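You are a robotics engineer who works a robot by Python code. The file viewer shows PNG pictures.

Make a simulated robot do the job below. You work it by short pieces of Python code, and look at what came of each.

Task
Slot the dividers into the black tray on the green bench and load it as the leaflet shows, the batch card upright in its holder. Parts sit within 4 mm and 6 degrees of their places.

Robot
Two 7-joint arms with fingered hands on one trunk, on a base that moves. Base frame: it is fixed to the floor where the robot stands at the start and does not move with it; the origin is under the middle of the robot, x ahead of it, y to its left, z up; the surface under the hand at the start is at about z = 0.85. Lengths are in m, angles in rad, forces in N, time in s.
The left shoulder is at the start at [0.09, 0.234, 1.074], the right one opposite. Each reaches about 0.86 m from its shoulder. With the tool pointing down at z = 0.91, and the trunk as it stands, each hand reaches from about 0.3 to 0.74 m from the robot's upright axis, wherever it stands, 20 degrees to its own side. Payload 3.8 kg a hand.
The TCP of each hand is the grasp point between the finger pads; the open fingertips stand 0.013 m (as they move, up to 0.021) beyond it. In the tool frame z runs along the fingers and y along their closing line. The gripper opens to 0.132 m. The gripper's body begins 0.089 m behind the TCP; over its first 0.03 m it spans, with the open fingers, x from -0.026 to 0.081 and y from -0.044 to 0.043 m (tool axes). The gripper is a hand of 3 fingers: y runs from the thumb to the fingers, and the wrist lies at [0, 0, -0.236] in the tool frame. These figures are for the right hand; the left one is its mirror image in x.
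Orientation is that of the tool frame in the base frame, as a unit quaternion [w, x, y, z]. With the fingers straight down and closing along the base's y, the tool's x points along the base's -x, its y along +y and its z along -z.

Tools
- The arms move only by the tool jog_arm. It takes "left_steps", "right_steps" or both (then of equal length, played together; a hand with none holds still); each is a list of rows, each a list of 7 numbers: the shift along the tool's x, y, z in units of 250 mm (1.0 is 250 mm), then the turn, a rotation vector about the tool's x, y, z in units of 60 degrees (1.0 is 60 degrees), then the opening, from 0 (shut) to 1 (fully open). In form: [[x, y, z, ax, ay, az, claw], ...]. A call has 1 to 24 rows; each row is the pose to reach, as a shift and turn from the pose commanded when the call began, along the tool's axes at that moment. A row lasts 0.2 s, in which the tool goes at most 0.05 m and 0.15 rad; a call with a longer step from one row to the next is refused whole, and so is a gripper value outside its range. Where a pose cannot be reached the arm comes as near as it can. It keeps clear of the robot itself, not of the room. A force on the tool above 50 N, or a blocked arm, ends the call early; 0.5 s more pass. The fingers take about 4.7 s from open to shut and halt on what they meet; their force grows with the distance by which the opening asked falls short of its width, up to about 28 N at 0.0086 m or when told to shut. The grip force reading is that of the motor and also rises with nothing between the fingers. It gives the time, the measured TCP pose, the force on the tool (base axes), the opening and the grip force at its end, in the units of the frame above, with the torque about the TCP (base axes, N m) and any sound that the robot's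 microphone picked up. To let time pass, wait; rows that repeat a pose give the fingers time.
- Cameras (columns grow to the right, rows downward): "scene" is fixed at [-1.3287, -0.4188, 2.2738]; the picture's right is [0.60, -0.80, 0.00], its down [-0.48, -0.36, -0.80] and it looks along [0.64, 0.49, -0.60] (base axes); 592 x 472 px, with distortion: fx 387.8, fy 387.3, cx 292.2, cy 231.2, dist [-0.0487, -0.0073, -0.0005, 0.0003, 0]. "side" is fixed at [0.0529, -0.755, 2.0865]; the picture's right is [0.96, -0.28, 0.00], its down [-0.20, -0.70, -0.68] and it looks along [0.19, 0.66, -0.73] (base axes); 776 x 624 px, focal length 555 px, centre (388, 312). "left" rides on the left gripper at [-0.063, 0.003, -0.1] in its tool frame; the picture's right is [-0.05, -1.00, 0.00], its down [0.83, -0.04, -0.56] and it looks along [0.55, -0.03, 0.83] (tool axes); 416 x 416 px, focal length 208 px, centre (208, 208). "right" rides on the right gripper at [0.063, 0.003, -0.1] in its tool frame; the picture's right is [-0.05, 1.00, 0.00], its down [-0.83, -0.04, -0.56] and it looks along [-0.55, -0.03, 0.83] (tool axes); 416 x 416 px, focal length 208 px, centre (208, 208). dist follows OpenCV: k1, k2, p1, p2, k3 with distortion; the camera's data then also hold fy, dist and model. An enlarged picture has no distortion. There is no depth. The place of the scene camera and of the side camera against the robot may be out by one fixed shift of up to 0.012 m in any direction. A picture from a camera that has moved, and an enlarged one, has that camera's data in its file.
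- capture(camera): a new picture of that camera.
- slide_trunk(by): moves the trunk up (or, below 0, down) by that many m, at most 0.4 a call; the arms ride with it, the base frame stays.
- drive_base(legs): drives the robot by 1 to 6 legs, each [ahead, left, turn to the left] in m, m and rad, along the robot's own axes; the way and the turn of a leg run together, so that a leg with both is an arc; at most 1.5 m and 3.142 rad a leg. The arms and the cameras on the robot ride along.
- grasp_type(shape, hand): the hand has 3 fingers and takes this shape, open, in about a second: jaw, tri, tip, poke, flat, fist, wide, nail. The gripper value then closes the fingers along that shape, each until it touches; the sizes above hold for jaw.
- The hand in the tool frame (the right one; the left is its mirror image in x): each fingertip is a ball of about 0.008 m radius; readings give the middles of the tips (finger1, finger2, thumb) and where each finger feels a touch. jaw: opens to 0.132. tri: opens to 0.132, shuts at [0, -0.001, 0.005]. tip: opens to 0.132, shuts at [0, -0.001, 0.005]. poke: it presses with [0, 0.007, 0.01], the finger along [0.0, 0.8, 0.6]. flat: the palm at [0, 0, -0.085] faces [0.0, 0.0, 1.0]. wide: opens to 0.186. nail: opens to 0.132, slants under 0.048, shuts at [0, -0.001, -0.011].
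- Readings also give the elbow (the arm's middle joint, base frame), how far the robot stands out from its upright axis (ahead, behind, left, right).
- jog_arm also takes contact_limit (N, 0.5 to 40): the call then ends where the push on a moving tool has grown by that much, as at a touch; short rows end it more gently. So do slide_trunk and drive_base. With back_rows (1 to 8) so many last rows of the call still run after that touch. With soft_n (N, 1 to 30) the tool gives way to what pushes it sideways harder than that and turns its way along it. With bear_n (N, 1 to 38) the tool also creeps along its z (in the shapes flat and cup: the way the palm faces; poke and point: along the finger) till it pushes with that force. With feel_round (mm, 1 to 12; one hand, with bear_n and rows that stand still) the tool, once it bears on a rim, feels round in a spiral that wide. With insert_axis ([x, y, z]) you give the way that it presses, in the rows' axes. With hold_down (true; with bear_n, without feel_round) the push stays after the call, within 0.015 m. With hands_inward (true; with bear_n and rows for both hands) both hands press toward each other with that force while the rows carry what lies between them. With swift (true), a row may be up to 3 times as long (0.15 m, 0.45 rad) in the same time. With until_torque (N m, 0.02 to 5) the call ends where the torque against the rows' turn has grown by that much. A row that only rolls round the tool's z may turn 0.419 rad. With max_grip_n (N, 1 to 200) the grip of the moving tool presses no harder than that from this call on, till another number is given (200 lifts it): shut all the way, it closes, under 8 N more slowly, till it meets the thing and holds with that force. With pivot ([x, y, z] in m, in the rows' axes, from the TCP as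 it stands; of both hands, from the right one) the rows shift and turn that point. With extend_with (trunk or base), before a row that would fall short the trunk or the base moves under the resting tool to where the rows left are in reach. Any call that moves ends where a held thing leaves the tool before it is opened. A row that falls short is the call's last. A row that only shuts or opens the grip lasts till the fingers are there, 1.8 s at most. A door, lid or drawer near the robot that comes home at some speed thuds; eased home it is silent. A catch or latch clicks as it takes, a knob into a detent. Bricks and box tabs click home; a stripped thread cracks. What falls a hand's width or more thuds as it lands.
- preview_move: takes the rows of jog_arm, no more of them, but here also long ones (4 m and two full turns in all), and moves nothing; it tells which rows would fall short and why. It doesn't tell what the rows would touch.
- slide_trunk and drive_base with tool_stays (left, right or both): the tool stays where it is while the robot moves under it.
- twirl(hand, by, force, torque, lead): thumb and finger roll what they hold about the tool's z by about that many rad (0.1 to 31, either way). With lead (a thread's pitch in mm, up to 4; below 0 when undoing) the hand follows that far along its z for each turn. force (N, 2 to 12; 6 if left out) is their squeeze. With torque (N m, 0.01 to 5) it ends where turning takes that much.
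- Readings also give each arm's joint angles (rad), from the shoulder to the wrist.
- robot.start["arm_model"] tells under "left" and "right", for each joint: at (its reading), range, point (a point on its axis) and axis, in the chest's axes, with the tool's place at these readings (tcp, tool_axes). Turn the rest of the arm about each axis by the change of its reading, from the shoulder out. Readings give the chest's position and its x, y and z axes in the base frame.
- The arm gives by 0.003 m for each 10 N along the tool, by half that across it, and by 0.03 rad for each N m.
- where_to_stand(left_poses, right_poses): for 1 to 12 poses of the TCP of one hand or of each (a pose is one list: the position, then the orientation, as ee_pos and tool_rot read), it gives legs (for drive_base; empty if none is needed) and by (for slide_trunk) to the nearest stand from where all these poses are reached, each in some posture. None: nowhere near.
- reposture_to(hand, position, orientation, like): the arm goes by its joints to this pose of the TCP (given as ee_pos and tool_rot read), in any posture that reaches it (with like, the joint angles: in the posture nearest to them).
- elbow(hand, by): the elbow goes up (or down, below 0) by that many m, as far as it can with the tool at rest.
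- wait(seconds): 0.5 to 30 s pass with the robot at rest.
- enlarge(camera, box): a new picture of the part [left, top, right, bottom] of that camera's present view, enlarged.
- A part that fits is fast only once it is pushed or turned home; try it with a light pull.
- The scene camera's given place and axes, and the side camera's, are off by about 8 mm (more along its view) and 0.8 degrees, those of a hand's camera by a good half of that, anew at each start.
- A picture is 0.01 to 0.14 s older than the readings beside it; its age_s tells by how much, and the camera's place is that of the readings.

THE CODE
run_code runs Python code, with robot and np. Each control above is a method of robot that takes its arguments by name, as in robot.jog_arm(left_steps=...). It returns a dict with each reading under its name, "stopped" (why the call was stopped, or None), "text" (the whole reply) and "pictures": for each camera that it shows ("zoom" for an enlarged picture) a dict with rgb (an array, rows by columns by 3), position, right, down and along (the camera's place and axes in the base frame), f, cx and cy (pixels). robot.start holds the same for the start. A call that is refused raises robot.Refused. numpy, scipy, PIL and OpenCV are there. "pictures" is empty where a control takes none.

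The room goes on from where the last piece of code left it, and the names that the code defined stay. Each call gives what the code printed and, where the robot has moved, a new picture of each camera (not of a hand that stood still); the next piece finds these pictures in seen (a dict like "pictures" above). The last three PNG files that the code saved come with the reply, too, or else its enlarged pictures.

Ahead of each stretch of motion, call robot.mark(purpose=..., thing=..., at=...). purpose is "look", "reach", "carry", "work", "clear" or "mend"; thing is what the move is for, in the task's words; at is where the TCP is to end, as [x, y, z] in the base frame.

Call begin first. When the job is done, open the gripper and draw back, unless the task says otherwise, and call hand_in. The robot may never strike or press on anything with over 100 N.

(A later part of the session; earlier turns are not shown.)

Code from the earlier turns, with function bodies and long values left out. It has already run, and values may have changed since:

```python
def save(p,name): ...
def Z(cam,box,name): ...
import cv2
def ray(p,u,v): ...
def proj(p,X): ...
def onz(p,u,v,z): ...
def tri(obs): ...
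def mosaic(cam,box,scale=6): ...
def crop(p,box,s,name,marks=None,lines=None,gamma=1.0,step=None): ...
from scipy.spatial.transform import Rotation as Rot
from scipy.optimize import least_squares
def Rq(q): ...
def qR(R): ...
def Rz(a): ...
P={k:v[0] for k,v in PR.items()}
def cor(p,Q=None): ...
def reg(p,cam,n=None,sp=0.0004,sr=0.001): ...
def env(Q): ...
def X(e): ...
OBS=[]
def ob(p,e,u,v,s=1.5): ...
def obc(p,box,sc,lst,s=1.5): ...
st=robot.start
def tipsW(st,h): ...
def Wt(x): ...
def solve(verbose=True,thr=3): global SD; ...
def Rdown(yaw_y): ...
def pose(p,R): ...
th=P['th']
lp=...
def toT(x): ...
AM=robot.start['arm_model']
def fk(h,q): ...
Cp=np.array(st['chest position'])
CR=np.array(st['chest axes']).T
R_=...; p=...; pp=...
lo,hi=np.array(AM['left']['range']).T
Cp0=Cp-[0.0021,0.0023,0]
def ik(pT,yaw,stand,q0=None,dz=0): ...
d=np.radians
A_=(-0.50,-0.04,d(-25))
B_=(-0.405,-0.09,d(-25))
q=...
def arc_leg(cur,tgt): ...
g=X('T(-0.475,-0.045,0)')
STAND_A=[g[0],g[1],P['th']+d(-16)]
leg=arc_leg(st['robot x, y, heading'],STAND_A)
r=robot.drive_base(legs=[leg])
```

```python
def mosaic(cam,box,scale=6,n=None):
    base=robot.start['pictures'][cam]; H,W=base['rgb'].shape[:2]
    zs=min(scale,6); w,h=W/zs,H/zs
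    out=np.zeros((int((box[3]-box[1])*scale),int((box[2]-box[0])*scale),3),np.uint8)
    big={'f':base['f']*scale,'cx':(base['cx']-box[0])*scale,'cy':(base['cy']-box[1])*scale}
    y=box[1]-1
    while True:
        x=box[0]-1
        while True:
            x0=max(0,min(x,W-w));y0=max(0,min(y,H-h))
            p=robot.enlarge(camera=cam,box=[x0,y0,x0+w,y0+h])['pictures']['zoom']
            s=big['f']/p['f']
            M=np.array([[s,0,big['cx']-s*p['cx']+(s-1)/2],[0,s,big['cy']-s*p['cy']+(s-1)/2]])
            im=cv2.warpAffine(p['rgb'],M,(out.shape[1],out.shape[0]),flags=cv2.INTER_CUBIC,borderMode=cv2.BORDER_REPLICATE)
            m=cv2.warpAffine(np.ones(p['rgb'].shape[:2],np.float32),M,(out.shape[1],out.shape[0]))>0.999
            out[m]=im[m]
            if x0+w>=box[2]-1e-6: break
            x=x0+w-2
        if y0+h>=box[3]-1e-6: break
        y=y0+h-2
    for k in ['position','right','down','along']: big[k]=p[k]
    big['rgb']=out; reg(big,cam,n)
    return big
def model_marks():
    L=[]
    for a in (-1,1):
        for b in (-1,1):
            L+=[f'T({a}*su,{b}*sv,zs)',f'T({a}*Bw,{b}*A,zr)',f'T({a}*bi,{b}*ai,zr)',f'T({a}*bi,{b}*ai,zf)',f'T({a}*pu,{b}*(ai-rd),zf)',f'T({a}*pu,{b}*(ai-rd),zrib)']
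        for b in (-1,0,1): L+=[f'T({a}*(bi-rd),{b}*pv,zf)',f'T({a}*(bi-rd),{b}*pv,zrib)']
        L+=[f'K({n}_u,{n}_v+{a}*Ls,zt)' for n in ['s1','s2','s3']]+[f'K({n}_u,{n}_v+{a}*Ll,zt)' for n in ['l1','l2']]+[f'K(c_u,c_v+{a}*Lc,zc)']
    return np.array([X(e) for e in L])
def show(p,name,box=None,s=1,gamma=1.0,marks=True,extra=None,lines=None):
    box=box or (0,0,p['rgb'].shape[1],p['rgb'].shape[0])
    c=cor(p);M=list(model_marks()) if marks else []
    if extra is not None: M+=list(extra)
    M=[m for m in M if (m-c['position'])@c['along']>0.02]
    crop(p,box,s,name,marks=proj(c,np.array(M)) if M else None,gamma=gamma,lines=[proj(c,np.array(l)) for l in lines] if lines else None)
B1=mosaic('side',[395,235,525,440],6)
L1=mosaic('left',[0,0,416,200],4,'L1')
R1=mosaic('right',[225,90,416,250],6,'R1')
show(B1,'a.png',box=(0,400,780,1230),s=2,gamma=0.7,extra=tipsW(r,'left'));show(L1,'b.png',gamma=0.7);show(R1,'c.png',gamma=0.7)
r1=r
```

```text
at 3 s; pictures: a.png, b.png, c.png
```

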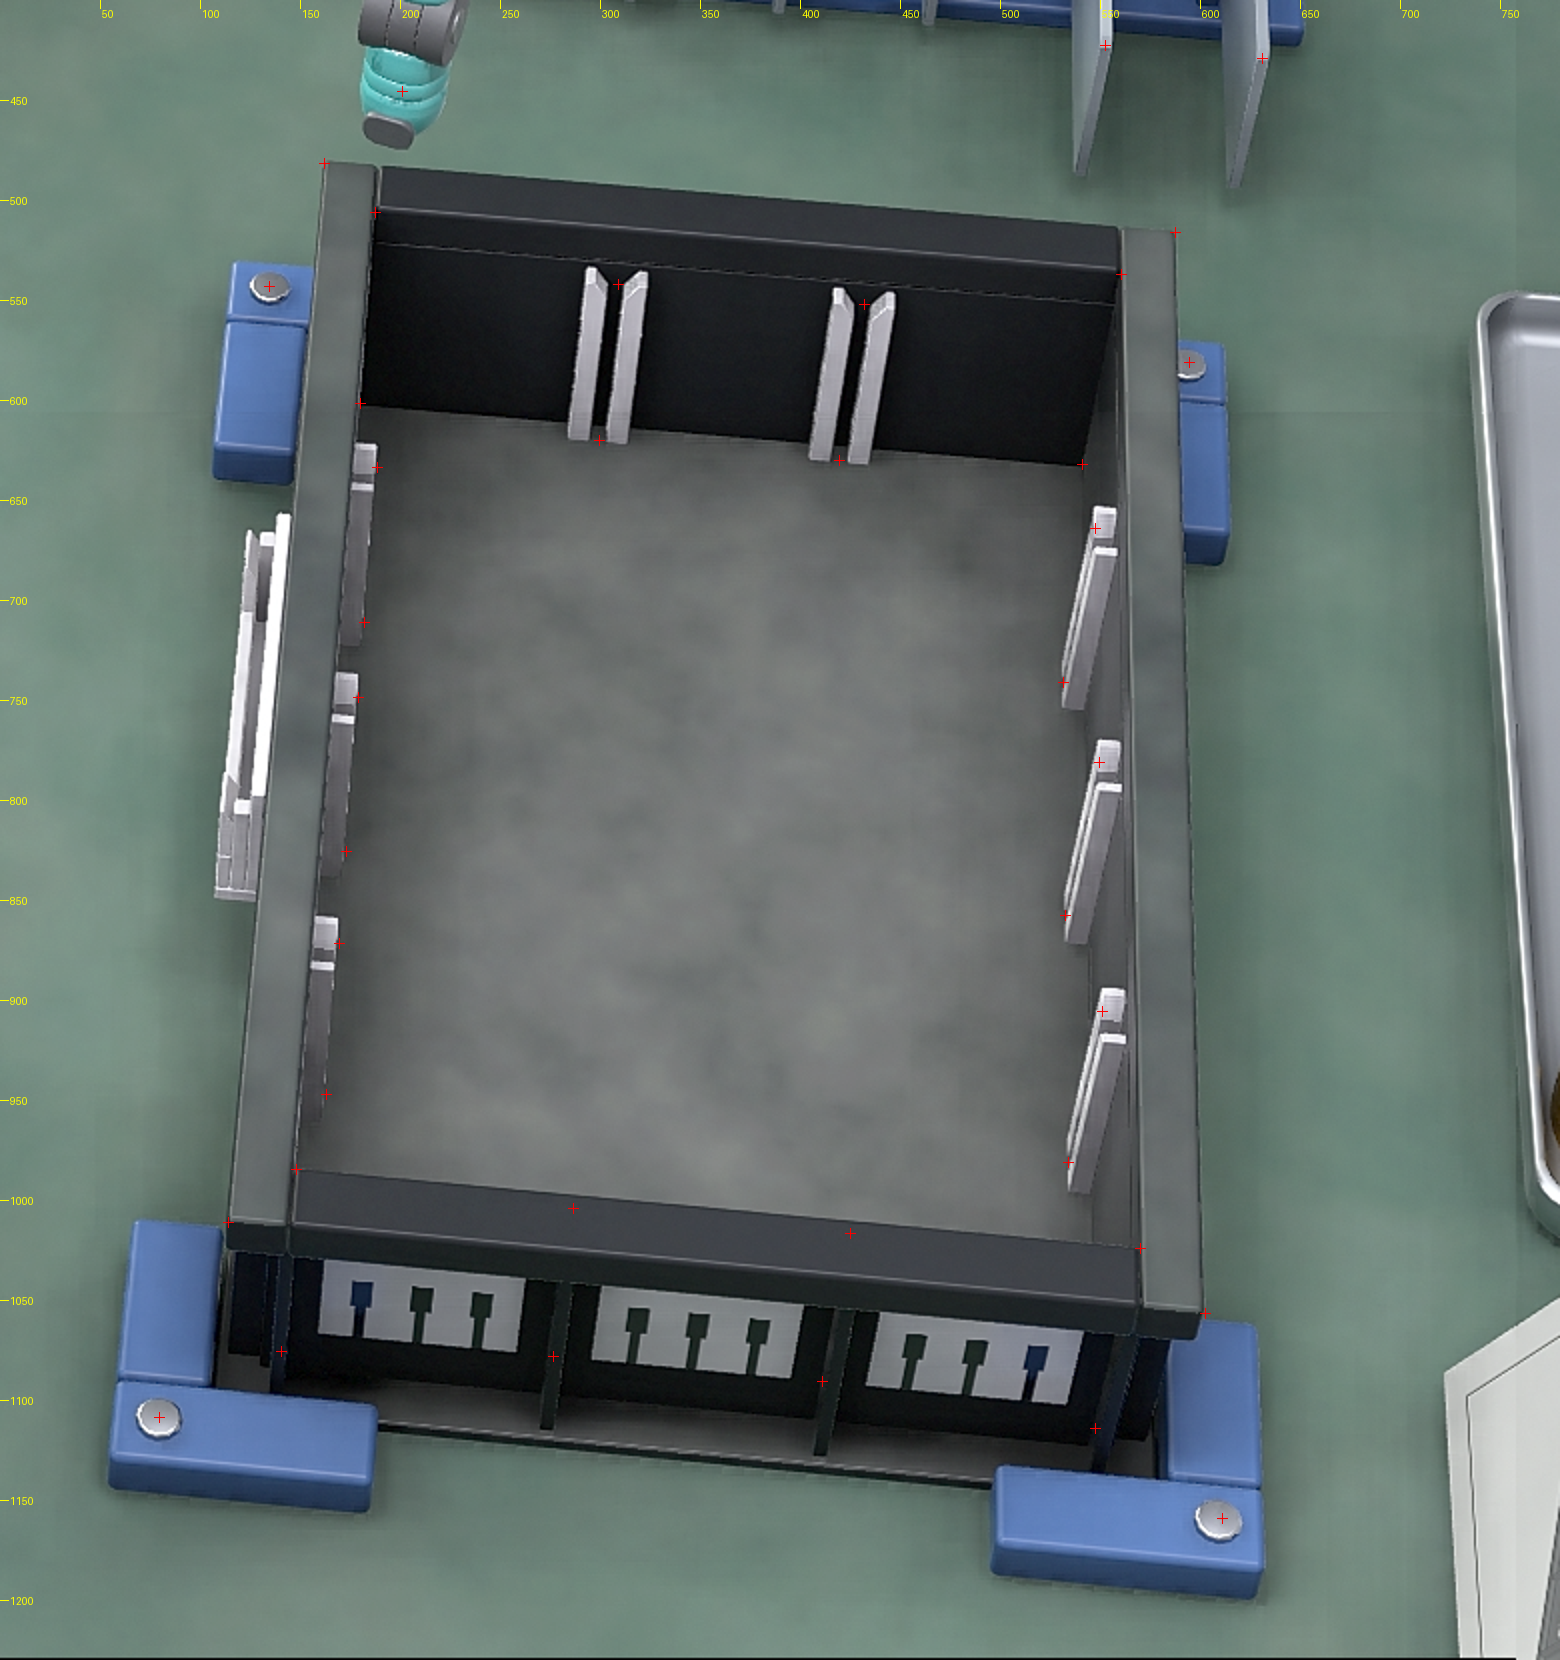

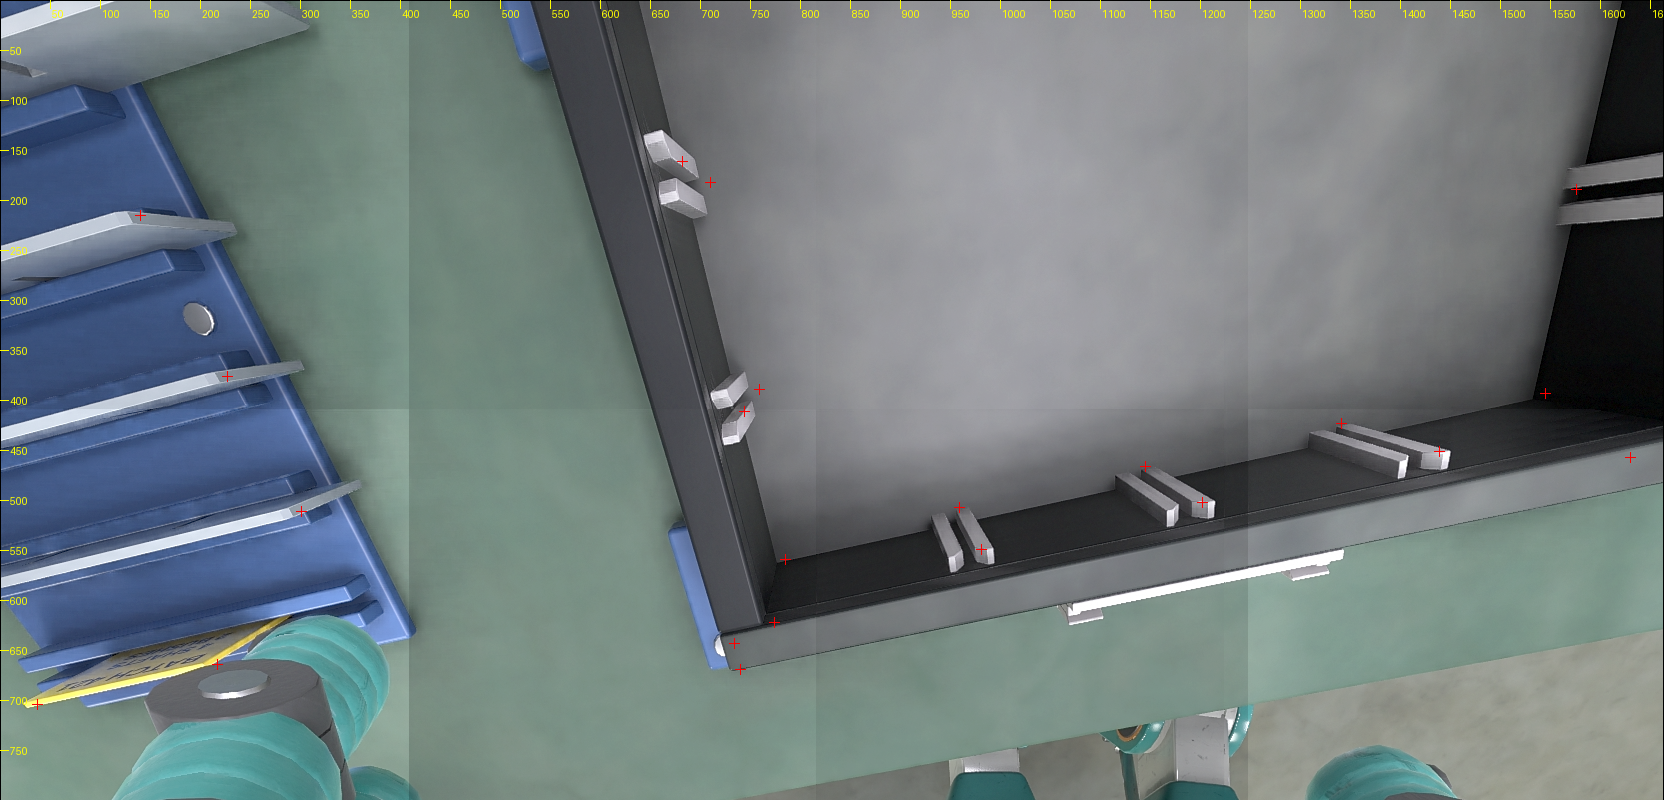

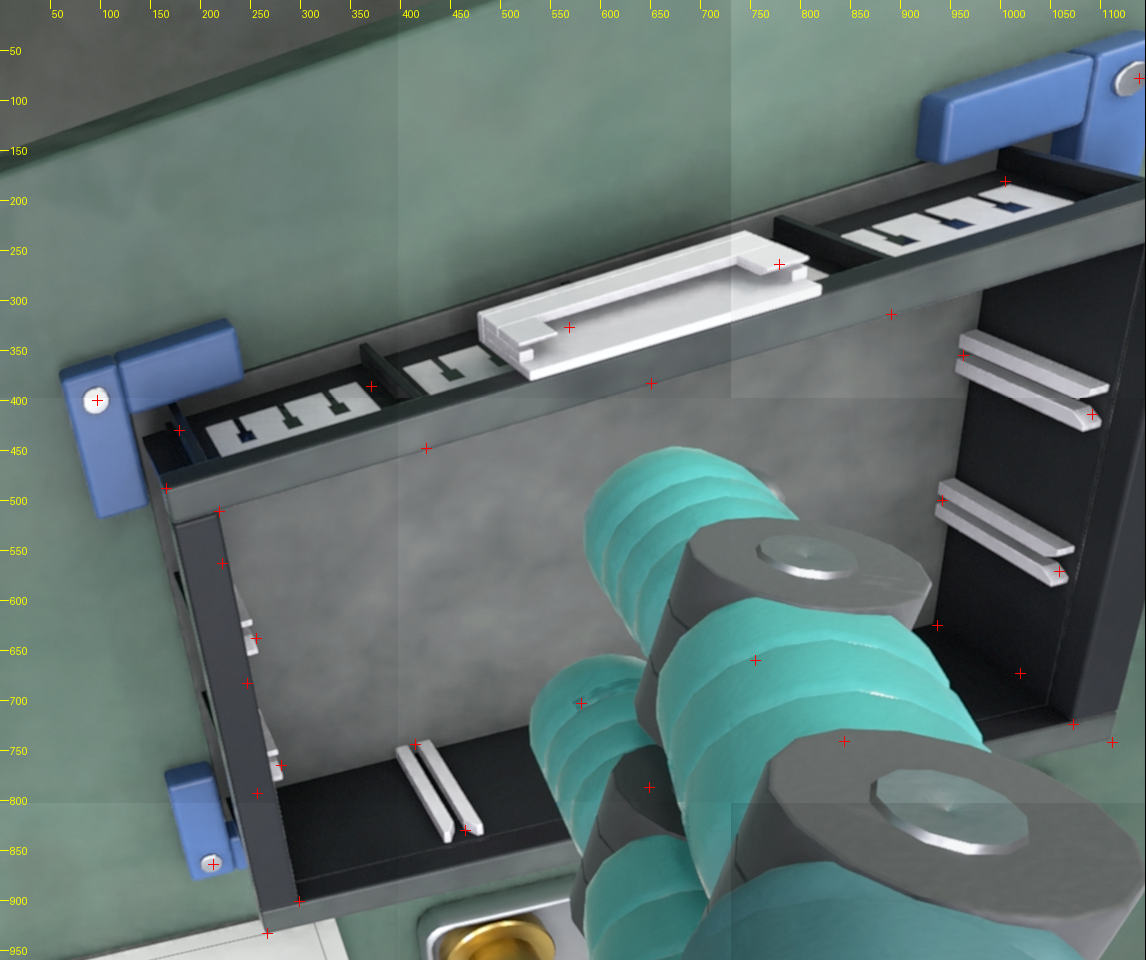

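```python
obc(B1,(0,400),2,[('T(-su,sv,zs)',270,286),('T(su,sv,zs)',1187,364),('T(-su,-sv,zs)',159,1417),('T(su,-sv,zs)',1219,1520),('T(-Bw,A,zr)',325,161),('T(Bw,A,zr)',1176,231),('T(-Bw,-A,zr)',228,1221),('T(Bw,-A,zr)',1203,1312),
('T(-pu,ai-rd,zf)',598,441),('T(pu,ai-rd,zf)',839,462),('T(-bi,ai,zf)',361,404),('T(bi,ai,zf)',1083,466),('T(bi,-ai,zr)',1139,1248),('T(-bi,-ai,zr)',297,1169)],1)
obc(L1,(0,0),1,[('T(-Bw,A,zr)',730,671),('T(-bi,ai,zr)',764,624),('T(-bi,ai,zf)',776,562),('T(-bi,-ai,zf)',1534,400),('T(pu,-ai+rd,zf)',1563,197),('T(-bi+rd,pv,zf)',951,512),('T(-bi+rd,0,zf)',1136,472),('T(-bi+rd,-pv,zf)',1332,429),('T(pu,ai-rd,zf)',701,187),('T(-pu,ai-rd,zf)',750,394),
 ('K(s3_u,s3_v-Ls,zt)',130,218),('K(s2_u,s2_v-Ls,zt)',217,378),('K(s1_u,s1_v-Ls,zt)',291,513),('K(s3_u,s3_v-Ls,zb)',235,229),('K(s2_u,s2_v-Ls,zb)',302,365),('K(s1_u,s1_v-Ls,zb)',359,485),('K(c_u,c_v+Lc,zc)',27,705)],1.5)
obc(R1,(0,0),1,[('T(-su,-sv,zs)',96,400),('T(su,-sv,zs)',211,863),('T(-pu,ai-rd,zf)',960,355),('T(pu,ai-rd,zf)',938,500),('T(bi-rd,-pv,zf)',414,744),('T(-bi,-ai,zr)',220,512),('T(Bw,-A,zr)',265,931)],1.5)
solve()
def cur(h='left'): return np.array(r[h+'_ee_pos']),Rq(r[h+'_tool_rot'])
def plan(wps,claw,vmax=0.045,wmax=0.13,blend=0.03,ease=(True,True),nmin=2,start=None):
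    """wps: list of (pos,R); smooth path with rounded corners, returns rows in the present tool frame"""
    p0,R0_=start or cur()
    Ps=[p0]+[np.array(w[0],float) for w in wps]
    Vs=[np.zeros(3)]+[Rot.from_matrix(R0_.T@w[1]).as_rotvec() for w in wps]
    Q=np.array([np.concatenate([p,v]) for p,v in zip(Ps,Vs)])
    D=[Q[0]]
    for i in range(1,len(Q)-1):
        l1=np.linalg.norm(Q[i,:3]-Q[i-1,:3]);l2=np.linalg.norm(Q[i+1,:3]-Q[i,:3])
        a=Q[i]+(Q[i-1]-Q[i])*min(0.5,blend/max(l1,1e-6));b=Q[i]+(Q[i+1]-Q[i])*min(0.5,blend/max(l2,1e-6))
        for t in np.linspace(0,1,12): D.append((1-t)**2*a+2*t*(1-t)*Q[i]+t*t*b)
    D.append(Q[-1]);D=np.array(D)
    dd=np.diff(D,axis=0);s=np.concatenate([[0],np.cumsum(np.maximum(np.linalg.norm(dd[:,:3],axis=1)/vmax,np.linalg.norm(dd[:,3:],axis=1)/wmax)+1e-9)])
    for n in range(nmin,60):
        w=np.ones(n)
        for k,f in enumerate([0.35,0.7]):
            if k<n:
                if ease[0]: w[k]=min(w[k],f)
                if ease[1]: w[-1-k]=min(w[-1-k],f)
        if w.sum()>=s[-1]: break
    ss=np.cumsum(w)/w.sum()*s[-1]
    rows=[]
    for i,x in enumerate(ss):
        q=np.array([np.interp(x,s,D[:,j]) for j in range(6)])
        c=claw(i,n) if callable(claw) else claw
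        rows.append([float(v) for v in np.concatenate([R0_.T@(q[:3]-p0)/0.25,q[3:]/(np.pi/3),[c]])])
    return rows
RL=Rdown(P['th']+np.pi)
rows=plan([(X('K(l2_u,l2_v,0.96)'),RL)],0.022/0.132)
print(len(rows));print(robot.preview_move(left_steps=rows)['text'])
print(repr(r['left_tool_rot']),repr(r['left_ee_pos']))
```

```text
rms 10.457127065419414
  big 115 L1 T(pu,-ai+rd,zf) [  47.6205 -252.842 ]
side_p0=0.0014(2.6); side_r0=-0.0018(1.8); side_p1=0.0089(2.6); side_r1=0.0045(2.0); side_p2=-0.0039(4.7); side_r2=-0.0023(2.1); scene_p0=-0.0011(6.1); scene_r0=-0.0137(2.1); scene_p1=0.0006(4.9); scene_r1=0.0046(2.6); scene_p2=-0.0098(6.5); scene_r2=-0.0028(2.2); left_p0=-0.0063(1.3); left_r0=0.0107(3.6); left_p1=0.0019(1.4); left_r1=0.0017(2.2); left_p2=0.0030(1.2); left_r2=-0.0067(2.6); right_p0=-0.0005(1.2); right_r0=0.0011(2.1); right_p1=-0.0024(1.2); right_r1=-0.0008(2.4); right_p2=-0.0037(1.4); right_r2=-0.0018(2.4); tx=0.4836(1.0); ty=0.0604(0.8); th=-0.3899(2.5); zr=0.9202(1.5); A=0.1502(0.5); Bw=0.1002(0.4); ai=0.1355(0.5); bi=0.0872(0.4); zf=0.8506(1.7); zs=0.8613(1.7); su=0.1117(0.4); sv=0.1617(0.6); pv=0.0677(0.3); pu=0.0288(0.2); zrib=0.9080(1.6); rs=0.0050(5.0); rd=0.0054(0.2); rx=0.6489(4.3); ry=0.3835(2.5); rth=-0.3902(2.8); zt=0.9017(1.8); zb=0.8546(1.9); Ll=0.1342(0.6); Ls=0.0862(0.4); zc=0.9095(1.8); Lc=0.0350(0.6); zbr=0.9260(1.8); zst=0.9286(1.8); c_u=-0.0957(4.2); c_v=-0.0007(1.4); s1_u=-0.0574(4.2); s1_v=0.0001(1.3); s2_u=-0.0191(4.2); s2_v=0.0002(1.3); s3_u=0.0191(4.2); s3_v=0.0002(1.3); l1_u=0.0574(4.2); l1_v=0.0001(1.3); l2_u=0.0957(4.2); l2_v=0.0001(1.3); b1_x=0.6649(1.8); b1_y=-0.0610(1.3); b2_x=0.8099(2.3); b2_y=-0.0205(1.6); t1_x=0.7124(2.0); t1_y=-0.0035(1.4); t2_x=0.7753(2.2); t2_y=0.1067(1.6); t3_x=0.8455(2.4); t3_y=0.0535(1.7); t4_x=0.7909(2.7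); t4_y=-0.1011(1.7)
17
every row is in reach
left fingertips at the last pose, as now bent (base frame): [[0.673, 0.386, 0.956], [0.663, 0.364, 0.956], [0.806, 0.319, 0.957]]
[-0.001, 0.323, 0.947, -0.001] [0.4628, 0.18, 1.0777]
at 3 s; pictures: scene, side
```

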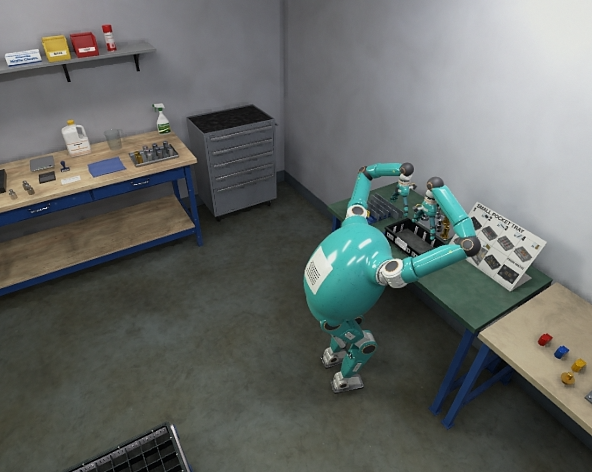

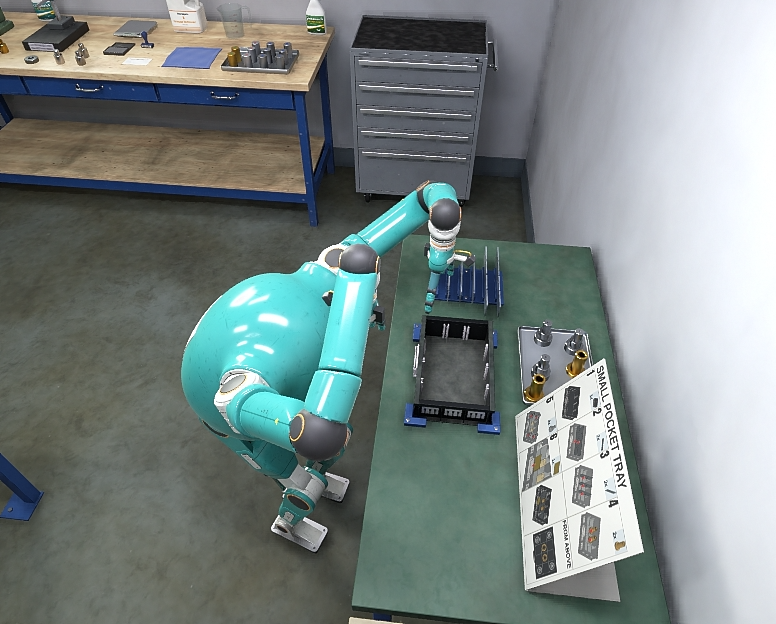

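```python
o=OBS.pop(115);ob(L1,'T(-pu,-ai+rd,zf)',1563,197);solve(False)
def brief():
    p,R=cur();pt=toT(p);Rt=Rz(-P['th'])@R
    print('t',r['time_s'],'stop',r['stopped'],'| T',pt,'yaw',round(np.degrees(np.arctan2(Rt[1,1],Rt[0,1]))%360,2),'z',Rt[:,2],'| F',Rz(-P['th'])@r['left_contact_force'],'M',r['left_moment'],'open',r['left_opening'],'grip',r['left_finger_force'])
    print('  tips',r['left_fingertips'],'q',r['left_joint angles'],'chest',r['chest position'])
    for l in r['text'].split('\n'):
        if not l.startswith(('time_s','left_','right_','trunk travel','robot x','stands out','chest')): print('  >',l)
def go(wps,claw,kw={},**k):
    global r
    rows=plan(wps,claw,**k);print(len(rows),'rows')
    r=robot.jog_arm(left_steps=rows,**kw);brief()
def mark(pu_,thing,at): robot.mark(purpose=pu_,thing=thing,at=[float(x) for x in at])
RL=Rdown(P['th']+np.pi)
mark('reach','long divider',X('K(l2_u,l2_v,0.892)'))
go([(X('K(l2_u,l2_v,0.945)'),RL)],0.022/0.132)
r2=r
L2=mosaic('left',[0,0,416,416],4,'L2');show(L2,'a.png',gamma=0.7,extra=tipsW(r,'left'))
B2=mosaic('side',[420,190,560,325],8);show(B2,'b.png',gamma=0.7,extra=tipsW(r,'left'))
```

```text
rms 0.5405225441911842
17 rows
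t 6.5 stop None | T [0.1242 0.3636 0.9475] yaw 180.03 z [ 0.0039 -0.005  -1.    ] | F [0.2563 0.4293 0.3   ] M [0.01, -0.02, -0.03] open 0.0228 grip 0.1
  tips [[-0.0124, 0.0198, 0.0058], [0.0118, 0.0194, 0.0052], [0.0002, -0.0196, 0.0034]] q [1.651, 1.827, -1.077, 1.398, -1.333, 1.67, 0.298] chest [0.0574, 0.1696, 1.0644]
  > left joints allow a turn about the tool's z of: [3.316, -2.618]
at 7 s; pictures: scene, left, side, a.png, b.png
```

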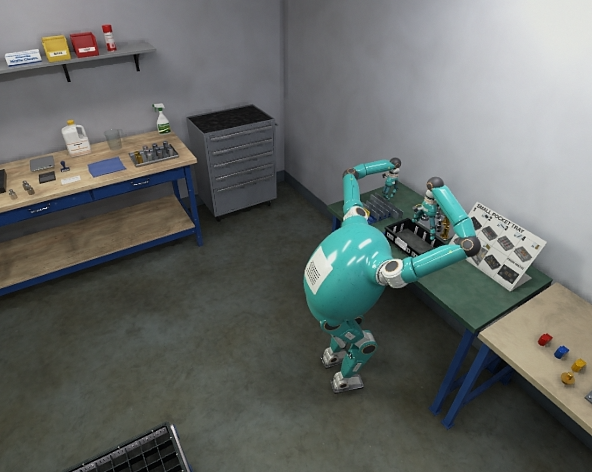

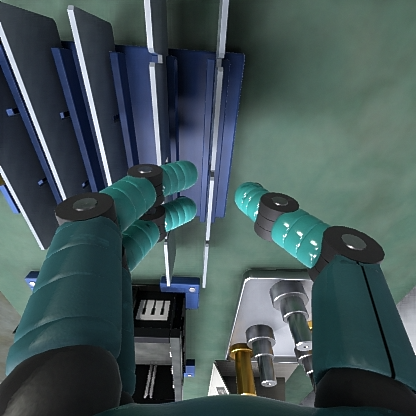

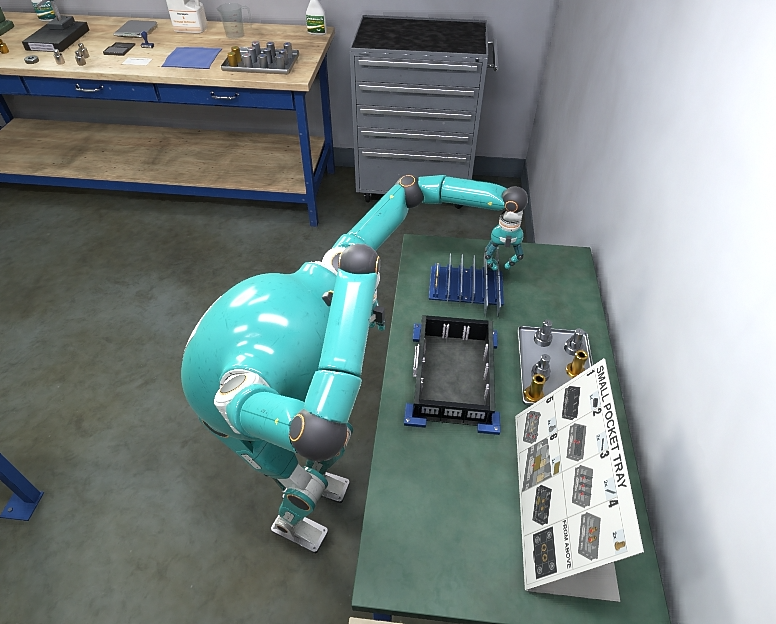

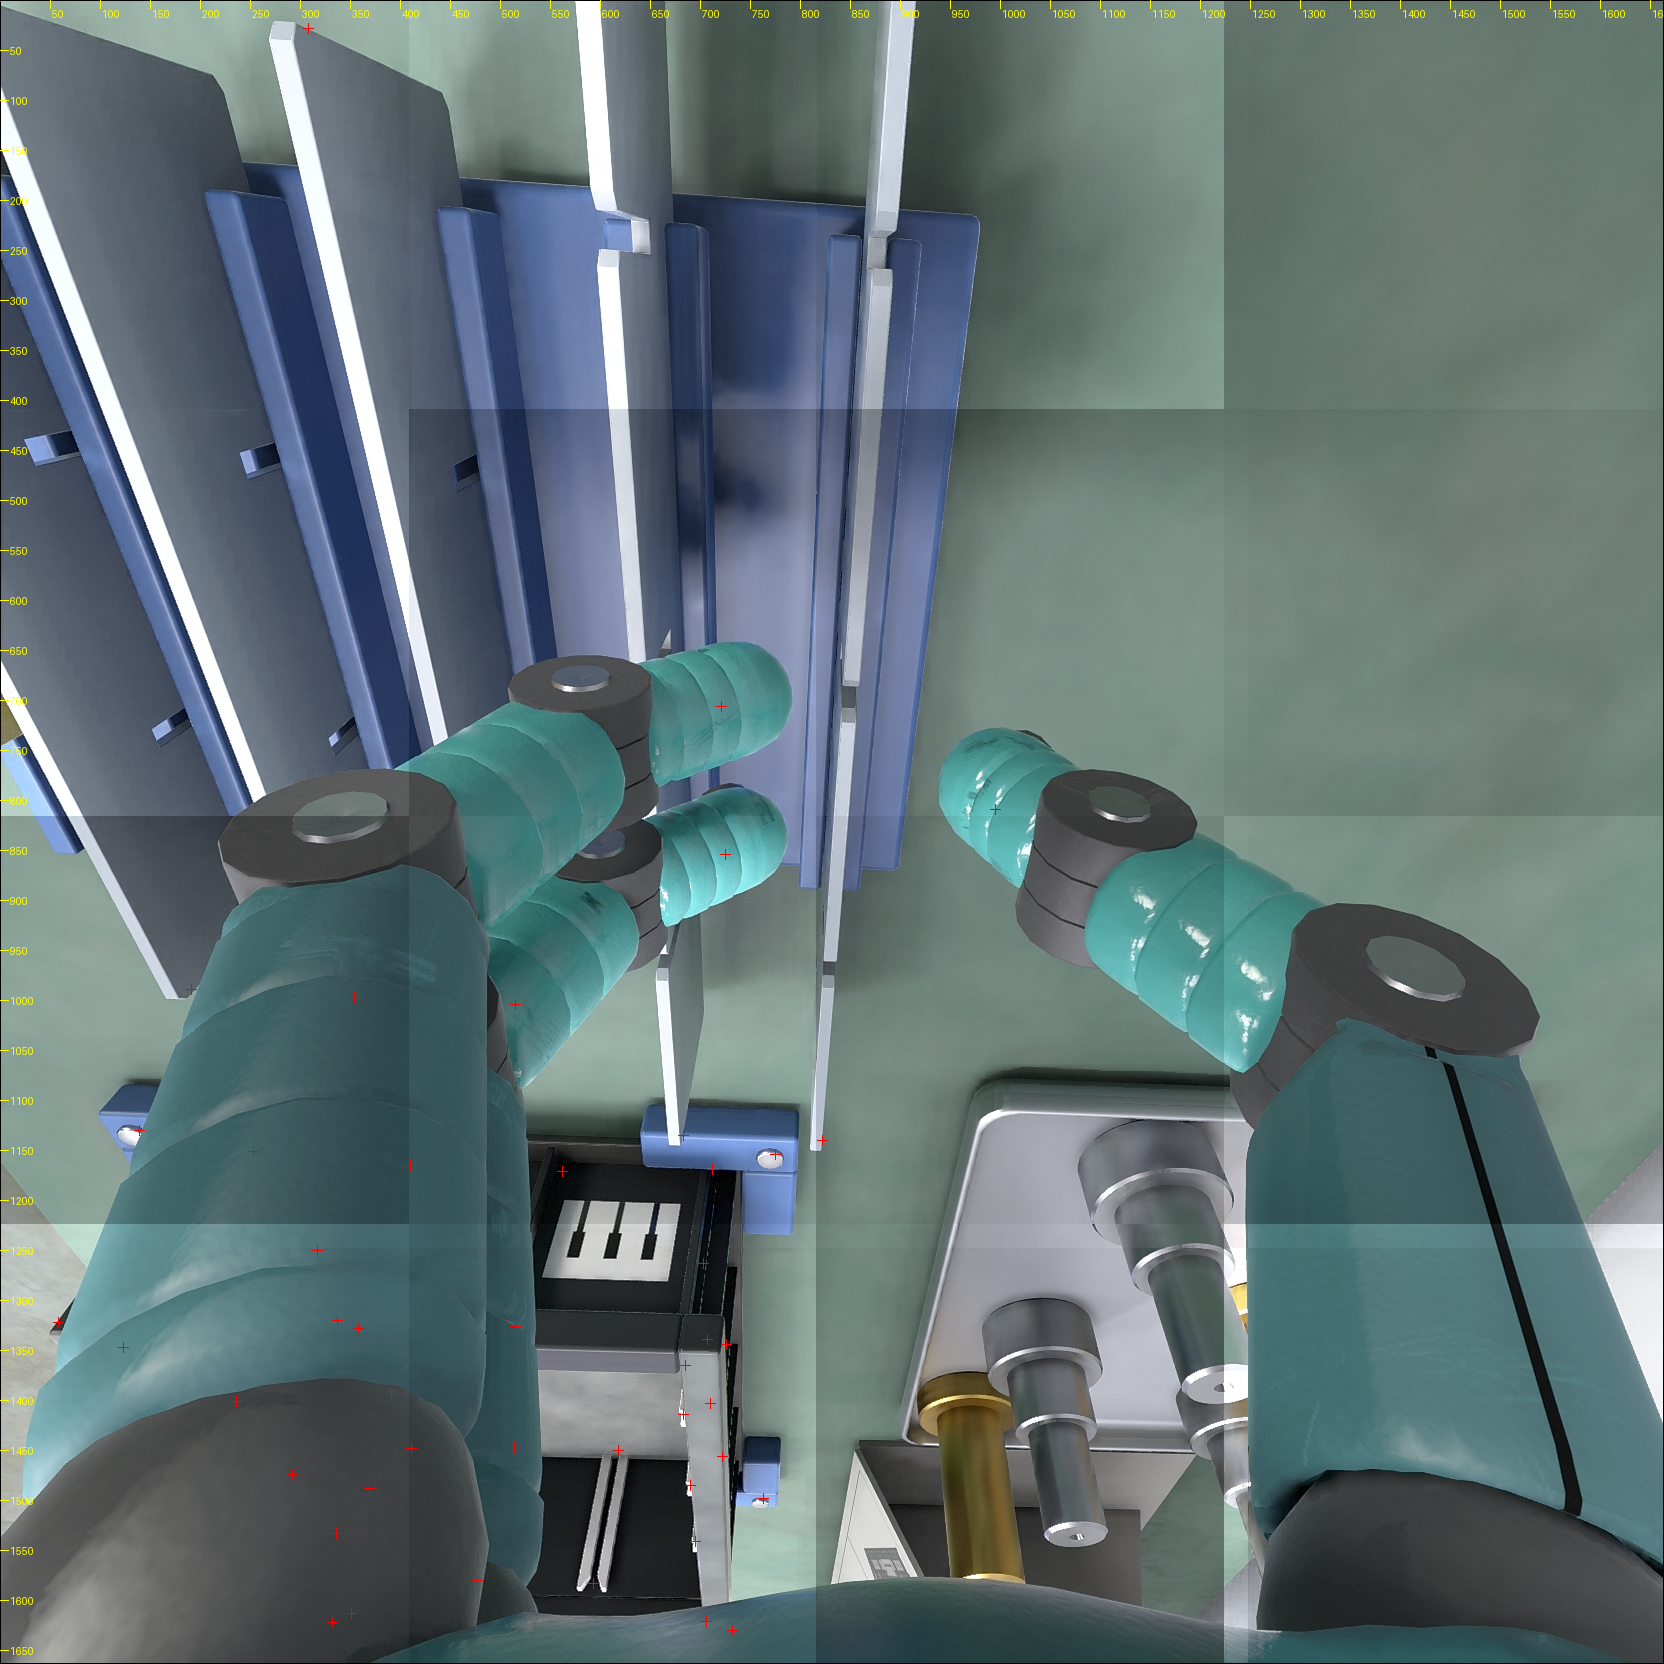

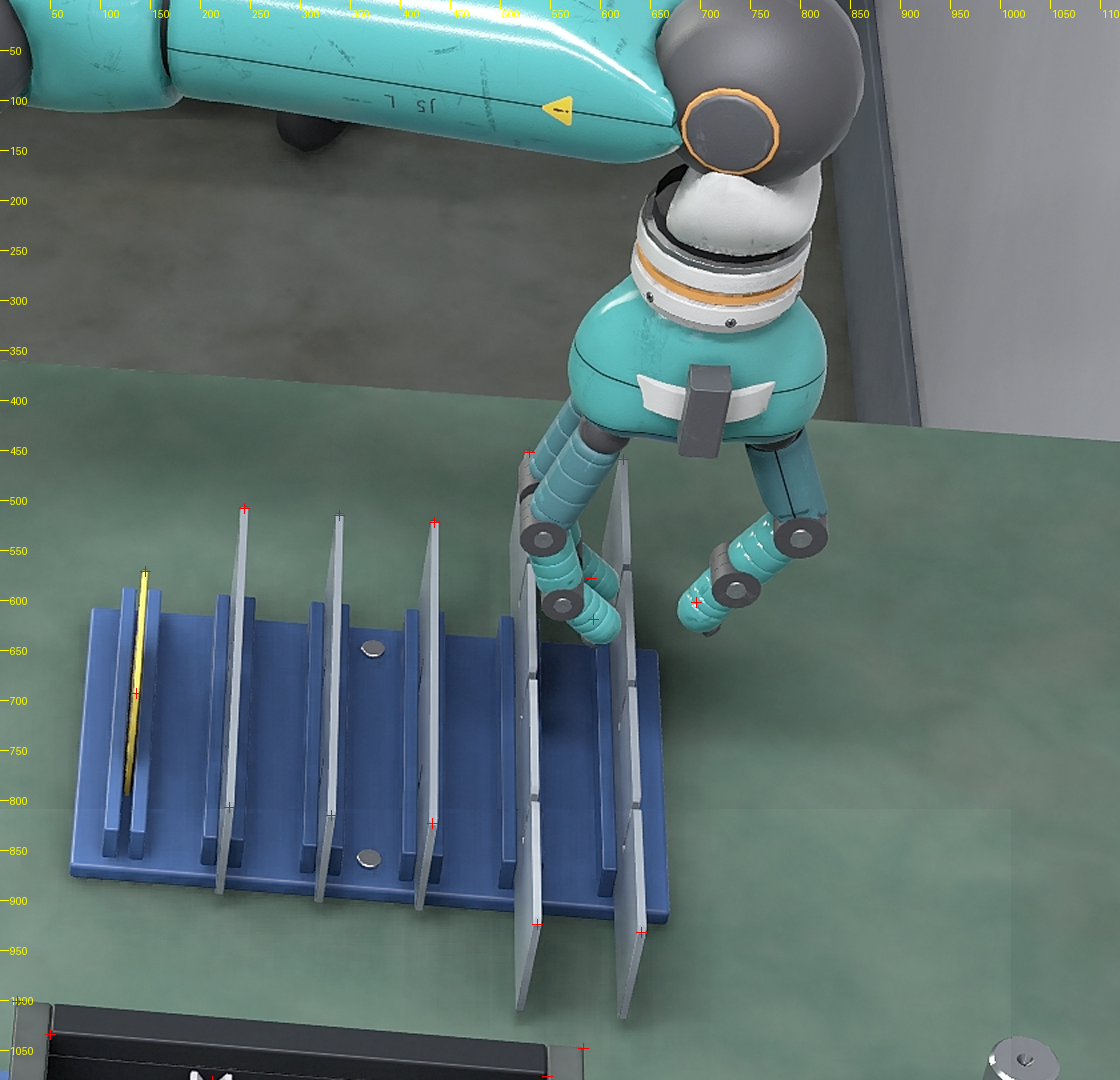

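```python
obc(L2,(0,0),1,[('K(l2_u,l2_v+pv,zt)',883,250),('K(l2_u,l2_v,zt)',849.5,702),('K(l2_u,l2_v-pv,zt)',829,974),('K(l2_u,l2_v-Ll,zt)',817,1149),('K(l1_u,l1_v+pv,zt)',606.5,231),('K(l1_u,l1_v-Ll,zt)',674,1144),('K(s3_u,s3_v+Ls,zt)',282,38),('K(s1_u,s1_v-Ls,zt)',176,997),
('T(su,sv,zs)',770,1159),('T(su,-sv,zs)',761,1502),('T(-su,sv,zs)',131,1135),('T(Bw,A,zr)',721,1351),('T(pu,-ai+rd,zf)',615,1455),('W(t1_x,t1_y,zst)',1076,1534),('W(t2_x,t2_y,zst)',1222,1388)],1.5)
solve()
def toTool(x,rr): return Rq(rr['left_tool_rot']).T@(np.asarray(x)-rr['left_ee_pos'])
def fromTool(x,rr): return np.asarray(x)@Rq(rr['left_tool_rot']).T+rr['left_ee_pos']
for nm,a_,b_ in [('thumb dist',(1120,803),(736,591)),('fing dist',(581,678),(562,605)),('thumb prox',(1415,966),(800,539)),('fing prox',(340,815),(543,540))]:
    f=lambda x: np.concatenate([proj(cor(L2),fromTool([-x[0],x[1],x[2]],r2))-a_,proj(cor(B2),fromTool(x,r2))-b_])
    o=least_squares(f,[0.01,0,0],x_scale=0.001);print(nm,o.x,o.fun)
print('cam in tool',toTool(cor(L2)['position'],r2))
p=mosaic('left',[40,0,130,60],12);save(p,'a.png')
crop(L1,(0,0,420,560),2.5,'b.png')
p=mosaic('scene',[355,185,415,230],16);save(p,'c.png')
```

```text
rms 0.5737195289474416
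side_p0=0.0039(2.0); side_r0=-0.0023(1.4); side_p1=0.0081(2.1); side_r1=0.0024(1.3); side_p2=-0.0013(3.1); side_r2=-0.0040(1.5); scene_p0=0.0019(4.8); scene_r0=-0.0133(1.9); scene_p1=0.0018(4.6); scene_r1=0.0039(1.9); scene_p2=-0.0049(4.1); scene_r2=-0.0037(1.9); left_p0=-0.0053(0.7); left_r0=0.0039(1.5); left_p1=0.0004(0.9); left_r1=0.0011(1.5); left_p2=0.0038(1.0); left_r2=-0.0083(1.6); right_p0=-0.0005(1.1); right_r0=0.0010(2.0); right_p1=-0.0023(1.2); right_r1=0.0002(2.1); right_p2=-0.0037(1.4); right_r2=-0.0038(1.8); tx=0.4829(0.5); ty=0.0608(0.6); th=-0.3873(1.5); zr=0.9209(1.1); A=0.1497(0.3); Bw=0.1000(0.2); ai=0.1351(0.3); bi=0.0870(0.2); zf=0.8513(1.1); zs=0.8621(1.1); su=0.1115(0.2); sv=0.1612(0.3); pv=0.0677(0.2); pu=0.0290(0.2); zrib=0.9085(1.2); rs=0.0050(5.0); rd=0.0050(0.2); rx=0.6463(3.9); ry=0.3824(2.0); rth=-0.3872(1.7); zt=0.9035(1.1); zb=0.8564(1.2); Ll=0.1336(0.3); Ls=0.0855(0.2); zc=0.9107(1.3); Lc=0.0349(0.6); zbr=0.9268(1.5); zst=0.9288(1.2); c_u=-0.0951(4.2); c_v=-0.0000(1.4); s1_u=-0.0572(4.2); s1_v=0.0003(1.3); s2_u=-0.0191(4.2); s2_v=-0.0000(1.3); s3_u=0.0189(4.2); s3_v=-0.0004(1.2); l1_u=0.0572(4.2); l1_v=0.0001(1.2); l2_u=0.0953(4.2); l2_v=0.0001(1.2); b1_x=0.6639(1.2); b1_y=-0.0600(1.0); b2_x=0.8085(1.4); b2_y=-0.0192(1.2); t1_x=0.7115(0.9); t1_y=-0.0023(0.9); t2_x=0.7739(0.8); t2_y=0.1076(1.0); t3_x=0.8442(1.2); t3_y=0.0549(1.1); t4_x=0.7907(1.8); t4_y=-0.0998(1.2)
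thumb dist [ 0.012  -0.0291 -0.014 ] [ 0.1669  0.1308 -0.5767  0.3737]
fing dist [ 0.0208  0.034  -0.0076] [-0.7628  0.6057  2.2131  2.3274]
thumb prox [ 0.0124 -0.0481 -0.0409] [ 0.1537  0.6815 -0.9526  2.8243]
fing prox [ 0.0213  0.0457 -0.0389] [-0.2965  0.6233  0.9733  3.0341]
cam in tool [-0.0605  0.007  -0.0967]
at 7 s; pictures: a.png, b.png, c.png
```

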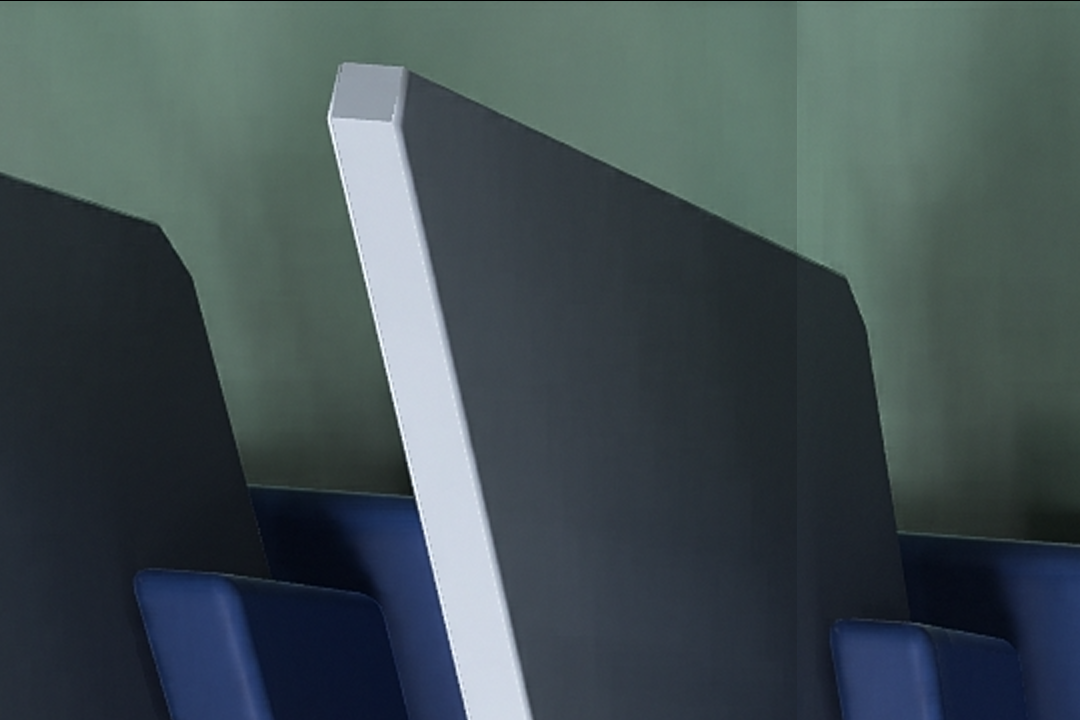

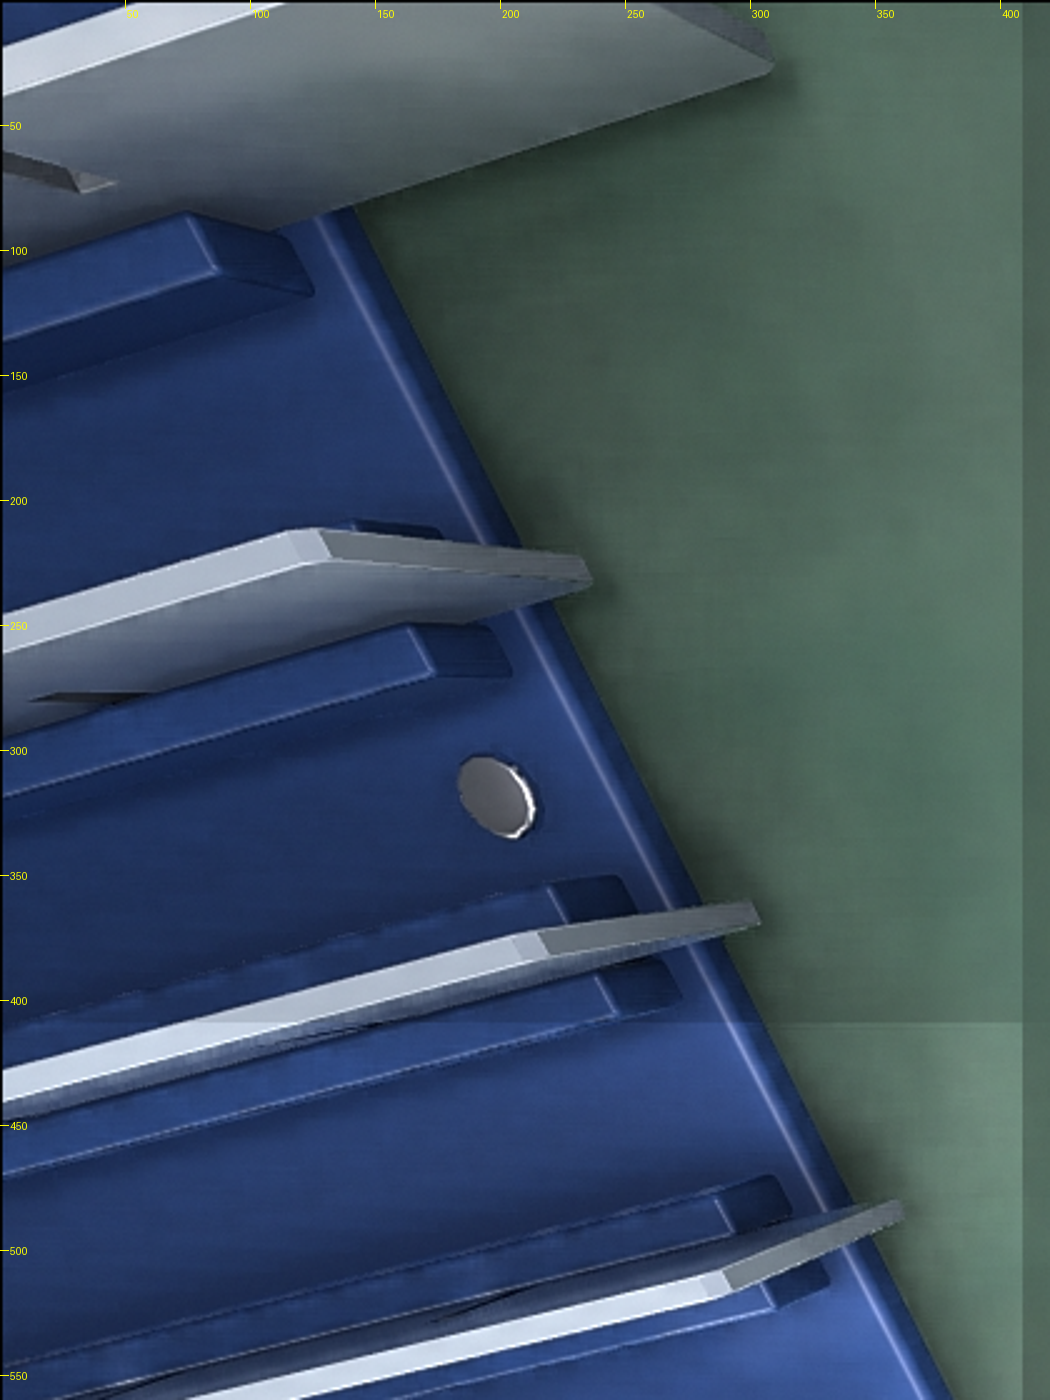

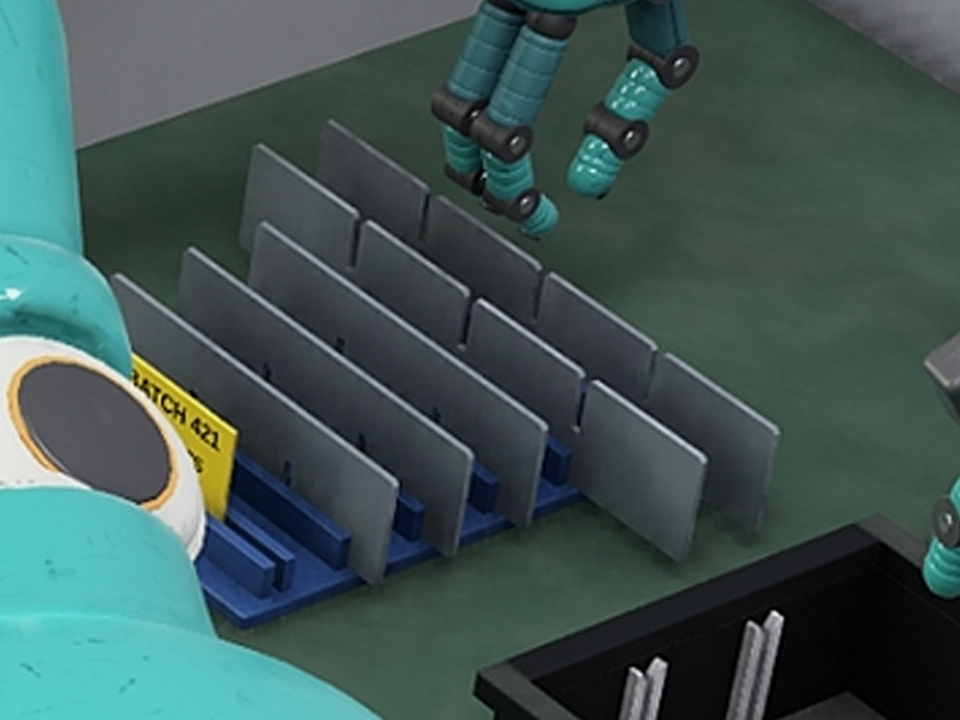

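```python
def Rx(a): return Rot.from_rotvec([a,0,0]).as_matrix()
def Ry(a): return Rot.from_rotvec([0,a,0]).as_matrix()
RL=Rdown(P['th']+np.pi)
RG=RL@Rx(d(-3))
tipmid=np.array([0,-0.0002,0.0045])
pg=X('K(l2_u,l2_v,zt-0.0085)')-RG@tipmid
print(toT(pg))
mark('reach','long divider',pg)
go([(pg+[0,0,0.025],RG),(pg,RG)],0.0098/0.132,vmax=0.011,blend=0.005)
r3=r
L3=mosaic('left',[60,60,360,360],4,'L3');show(L3,'a.png',gamma=0.7,extra=list(tipsW(r,'left'))+[X(f'K({n}_u,{n}_v+{k}*pv,zt)') for n in ['l1','l2'] for k in (-1,0,1)])
B3=mosaic('side',[460,235,540,320],12);show(B3,'b.png',gamma=0.7,extra=tipsW(r,'left'))
```

```text
[0.1252 0.3597 0.8995]
7 rows
t 8.2 stop None | T [0.1281 0.357  0.8996] yaw 179.93 z [-0.056   0.0063 -0.9984] | F [-0.0134 -0.7615  0.7   ] M [-0.01, -0.03, 0.02] open 0.0092 grip 0.1
  tips [[-0.0125, 0.0133, 0.0047], [0.0115, 0.0131, 0.0047], [-0.0001, -0.0137, 0.0047]] q [1.578, 1.777, -1.11, 1.393, -1.333, 1.611, 0.309] chest [0.0574, 0.1695, 1.0643]
  > left joints allow a turn about the tool's z of: [3.316, -2.618]
at 8 s; pictures: scene, left, side, a.png, b.png
```

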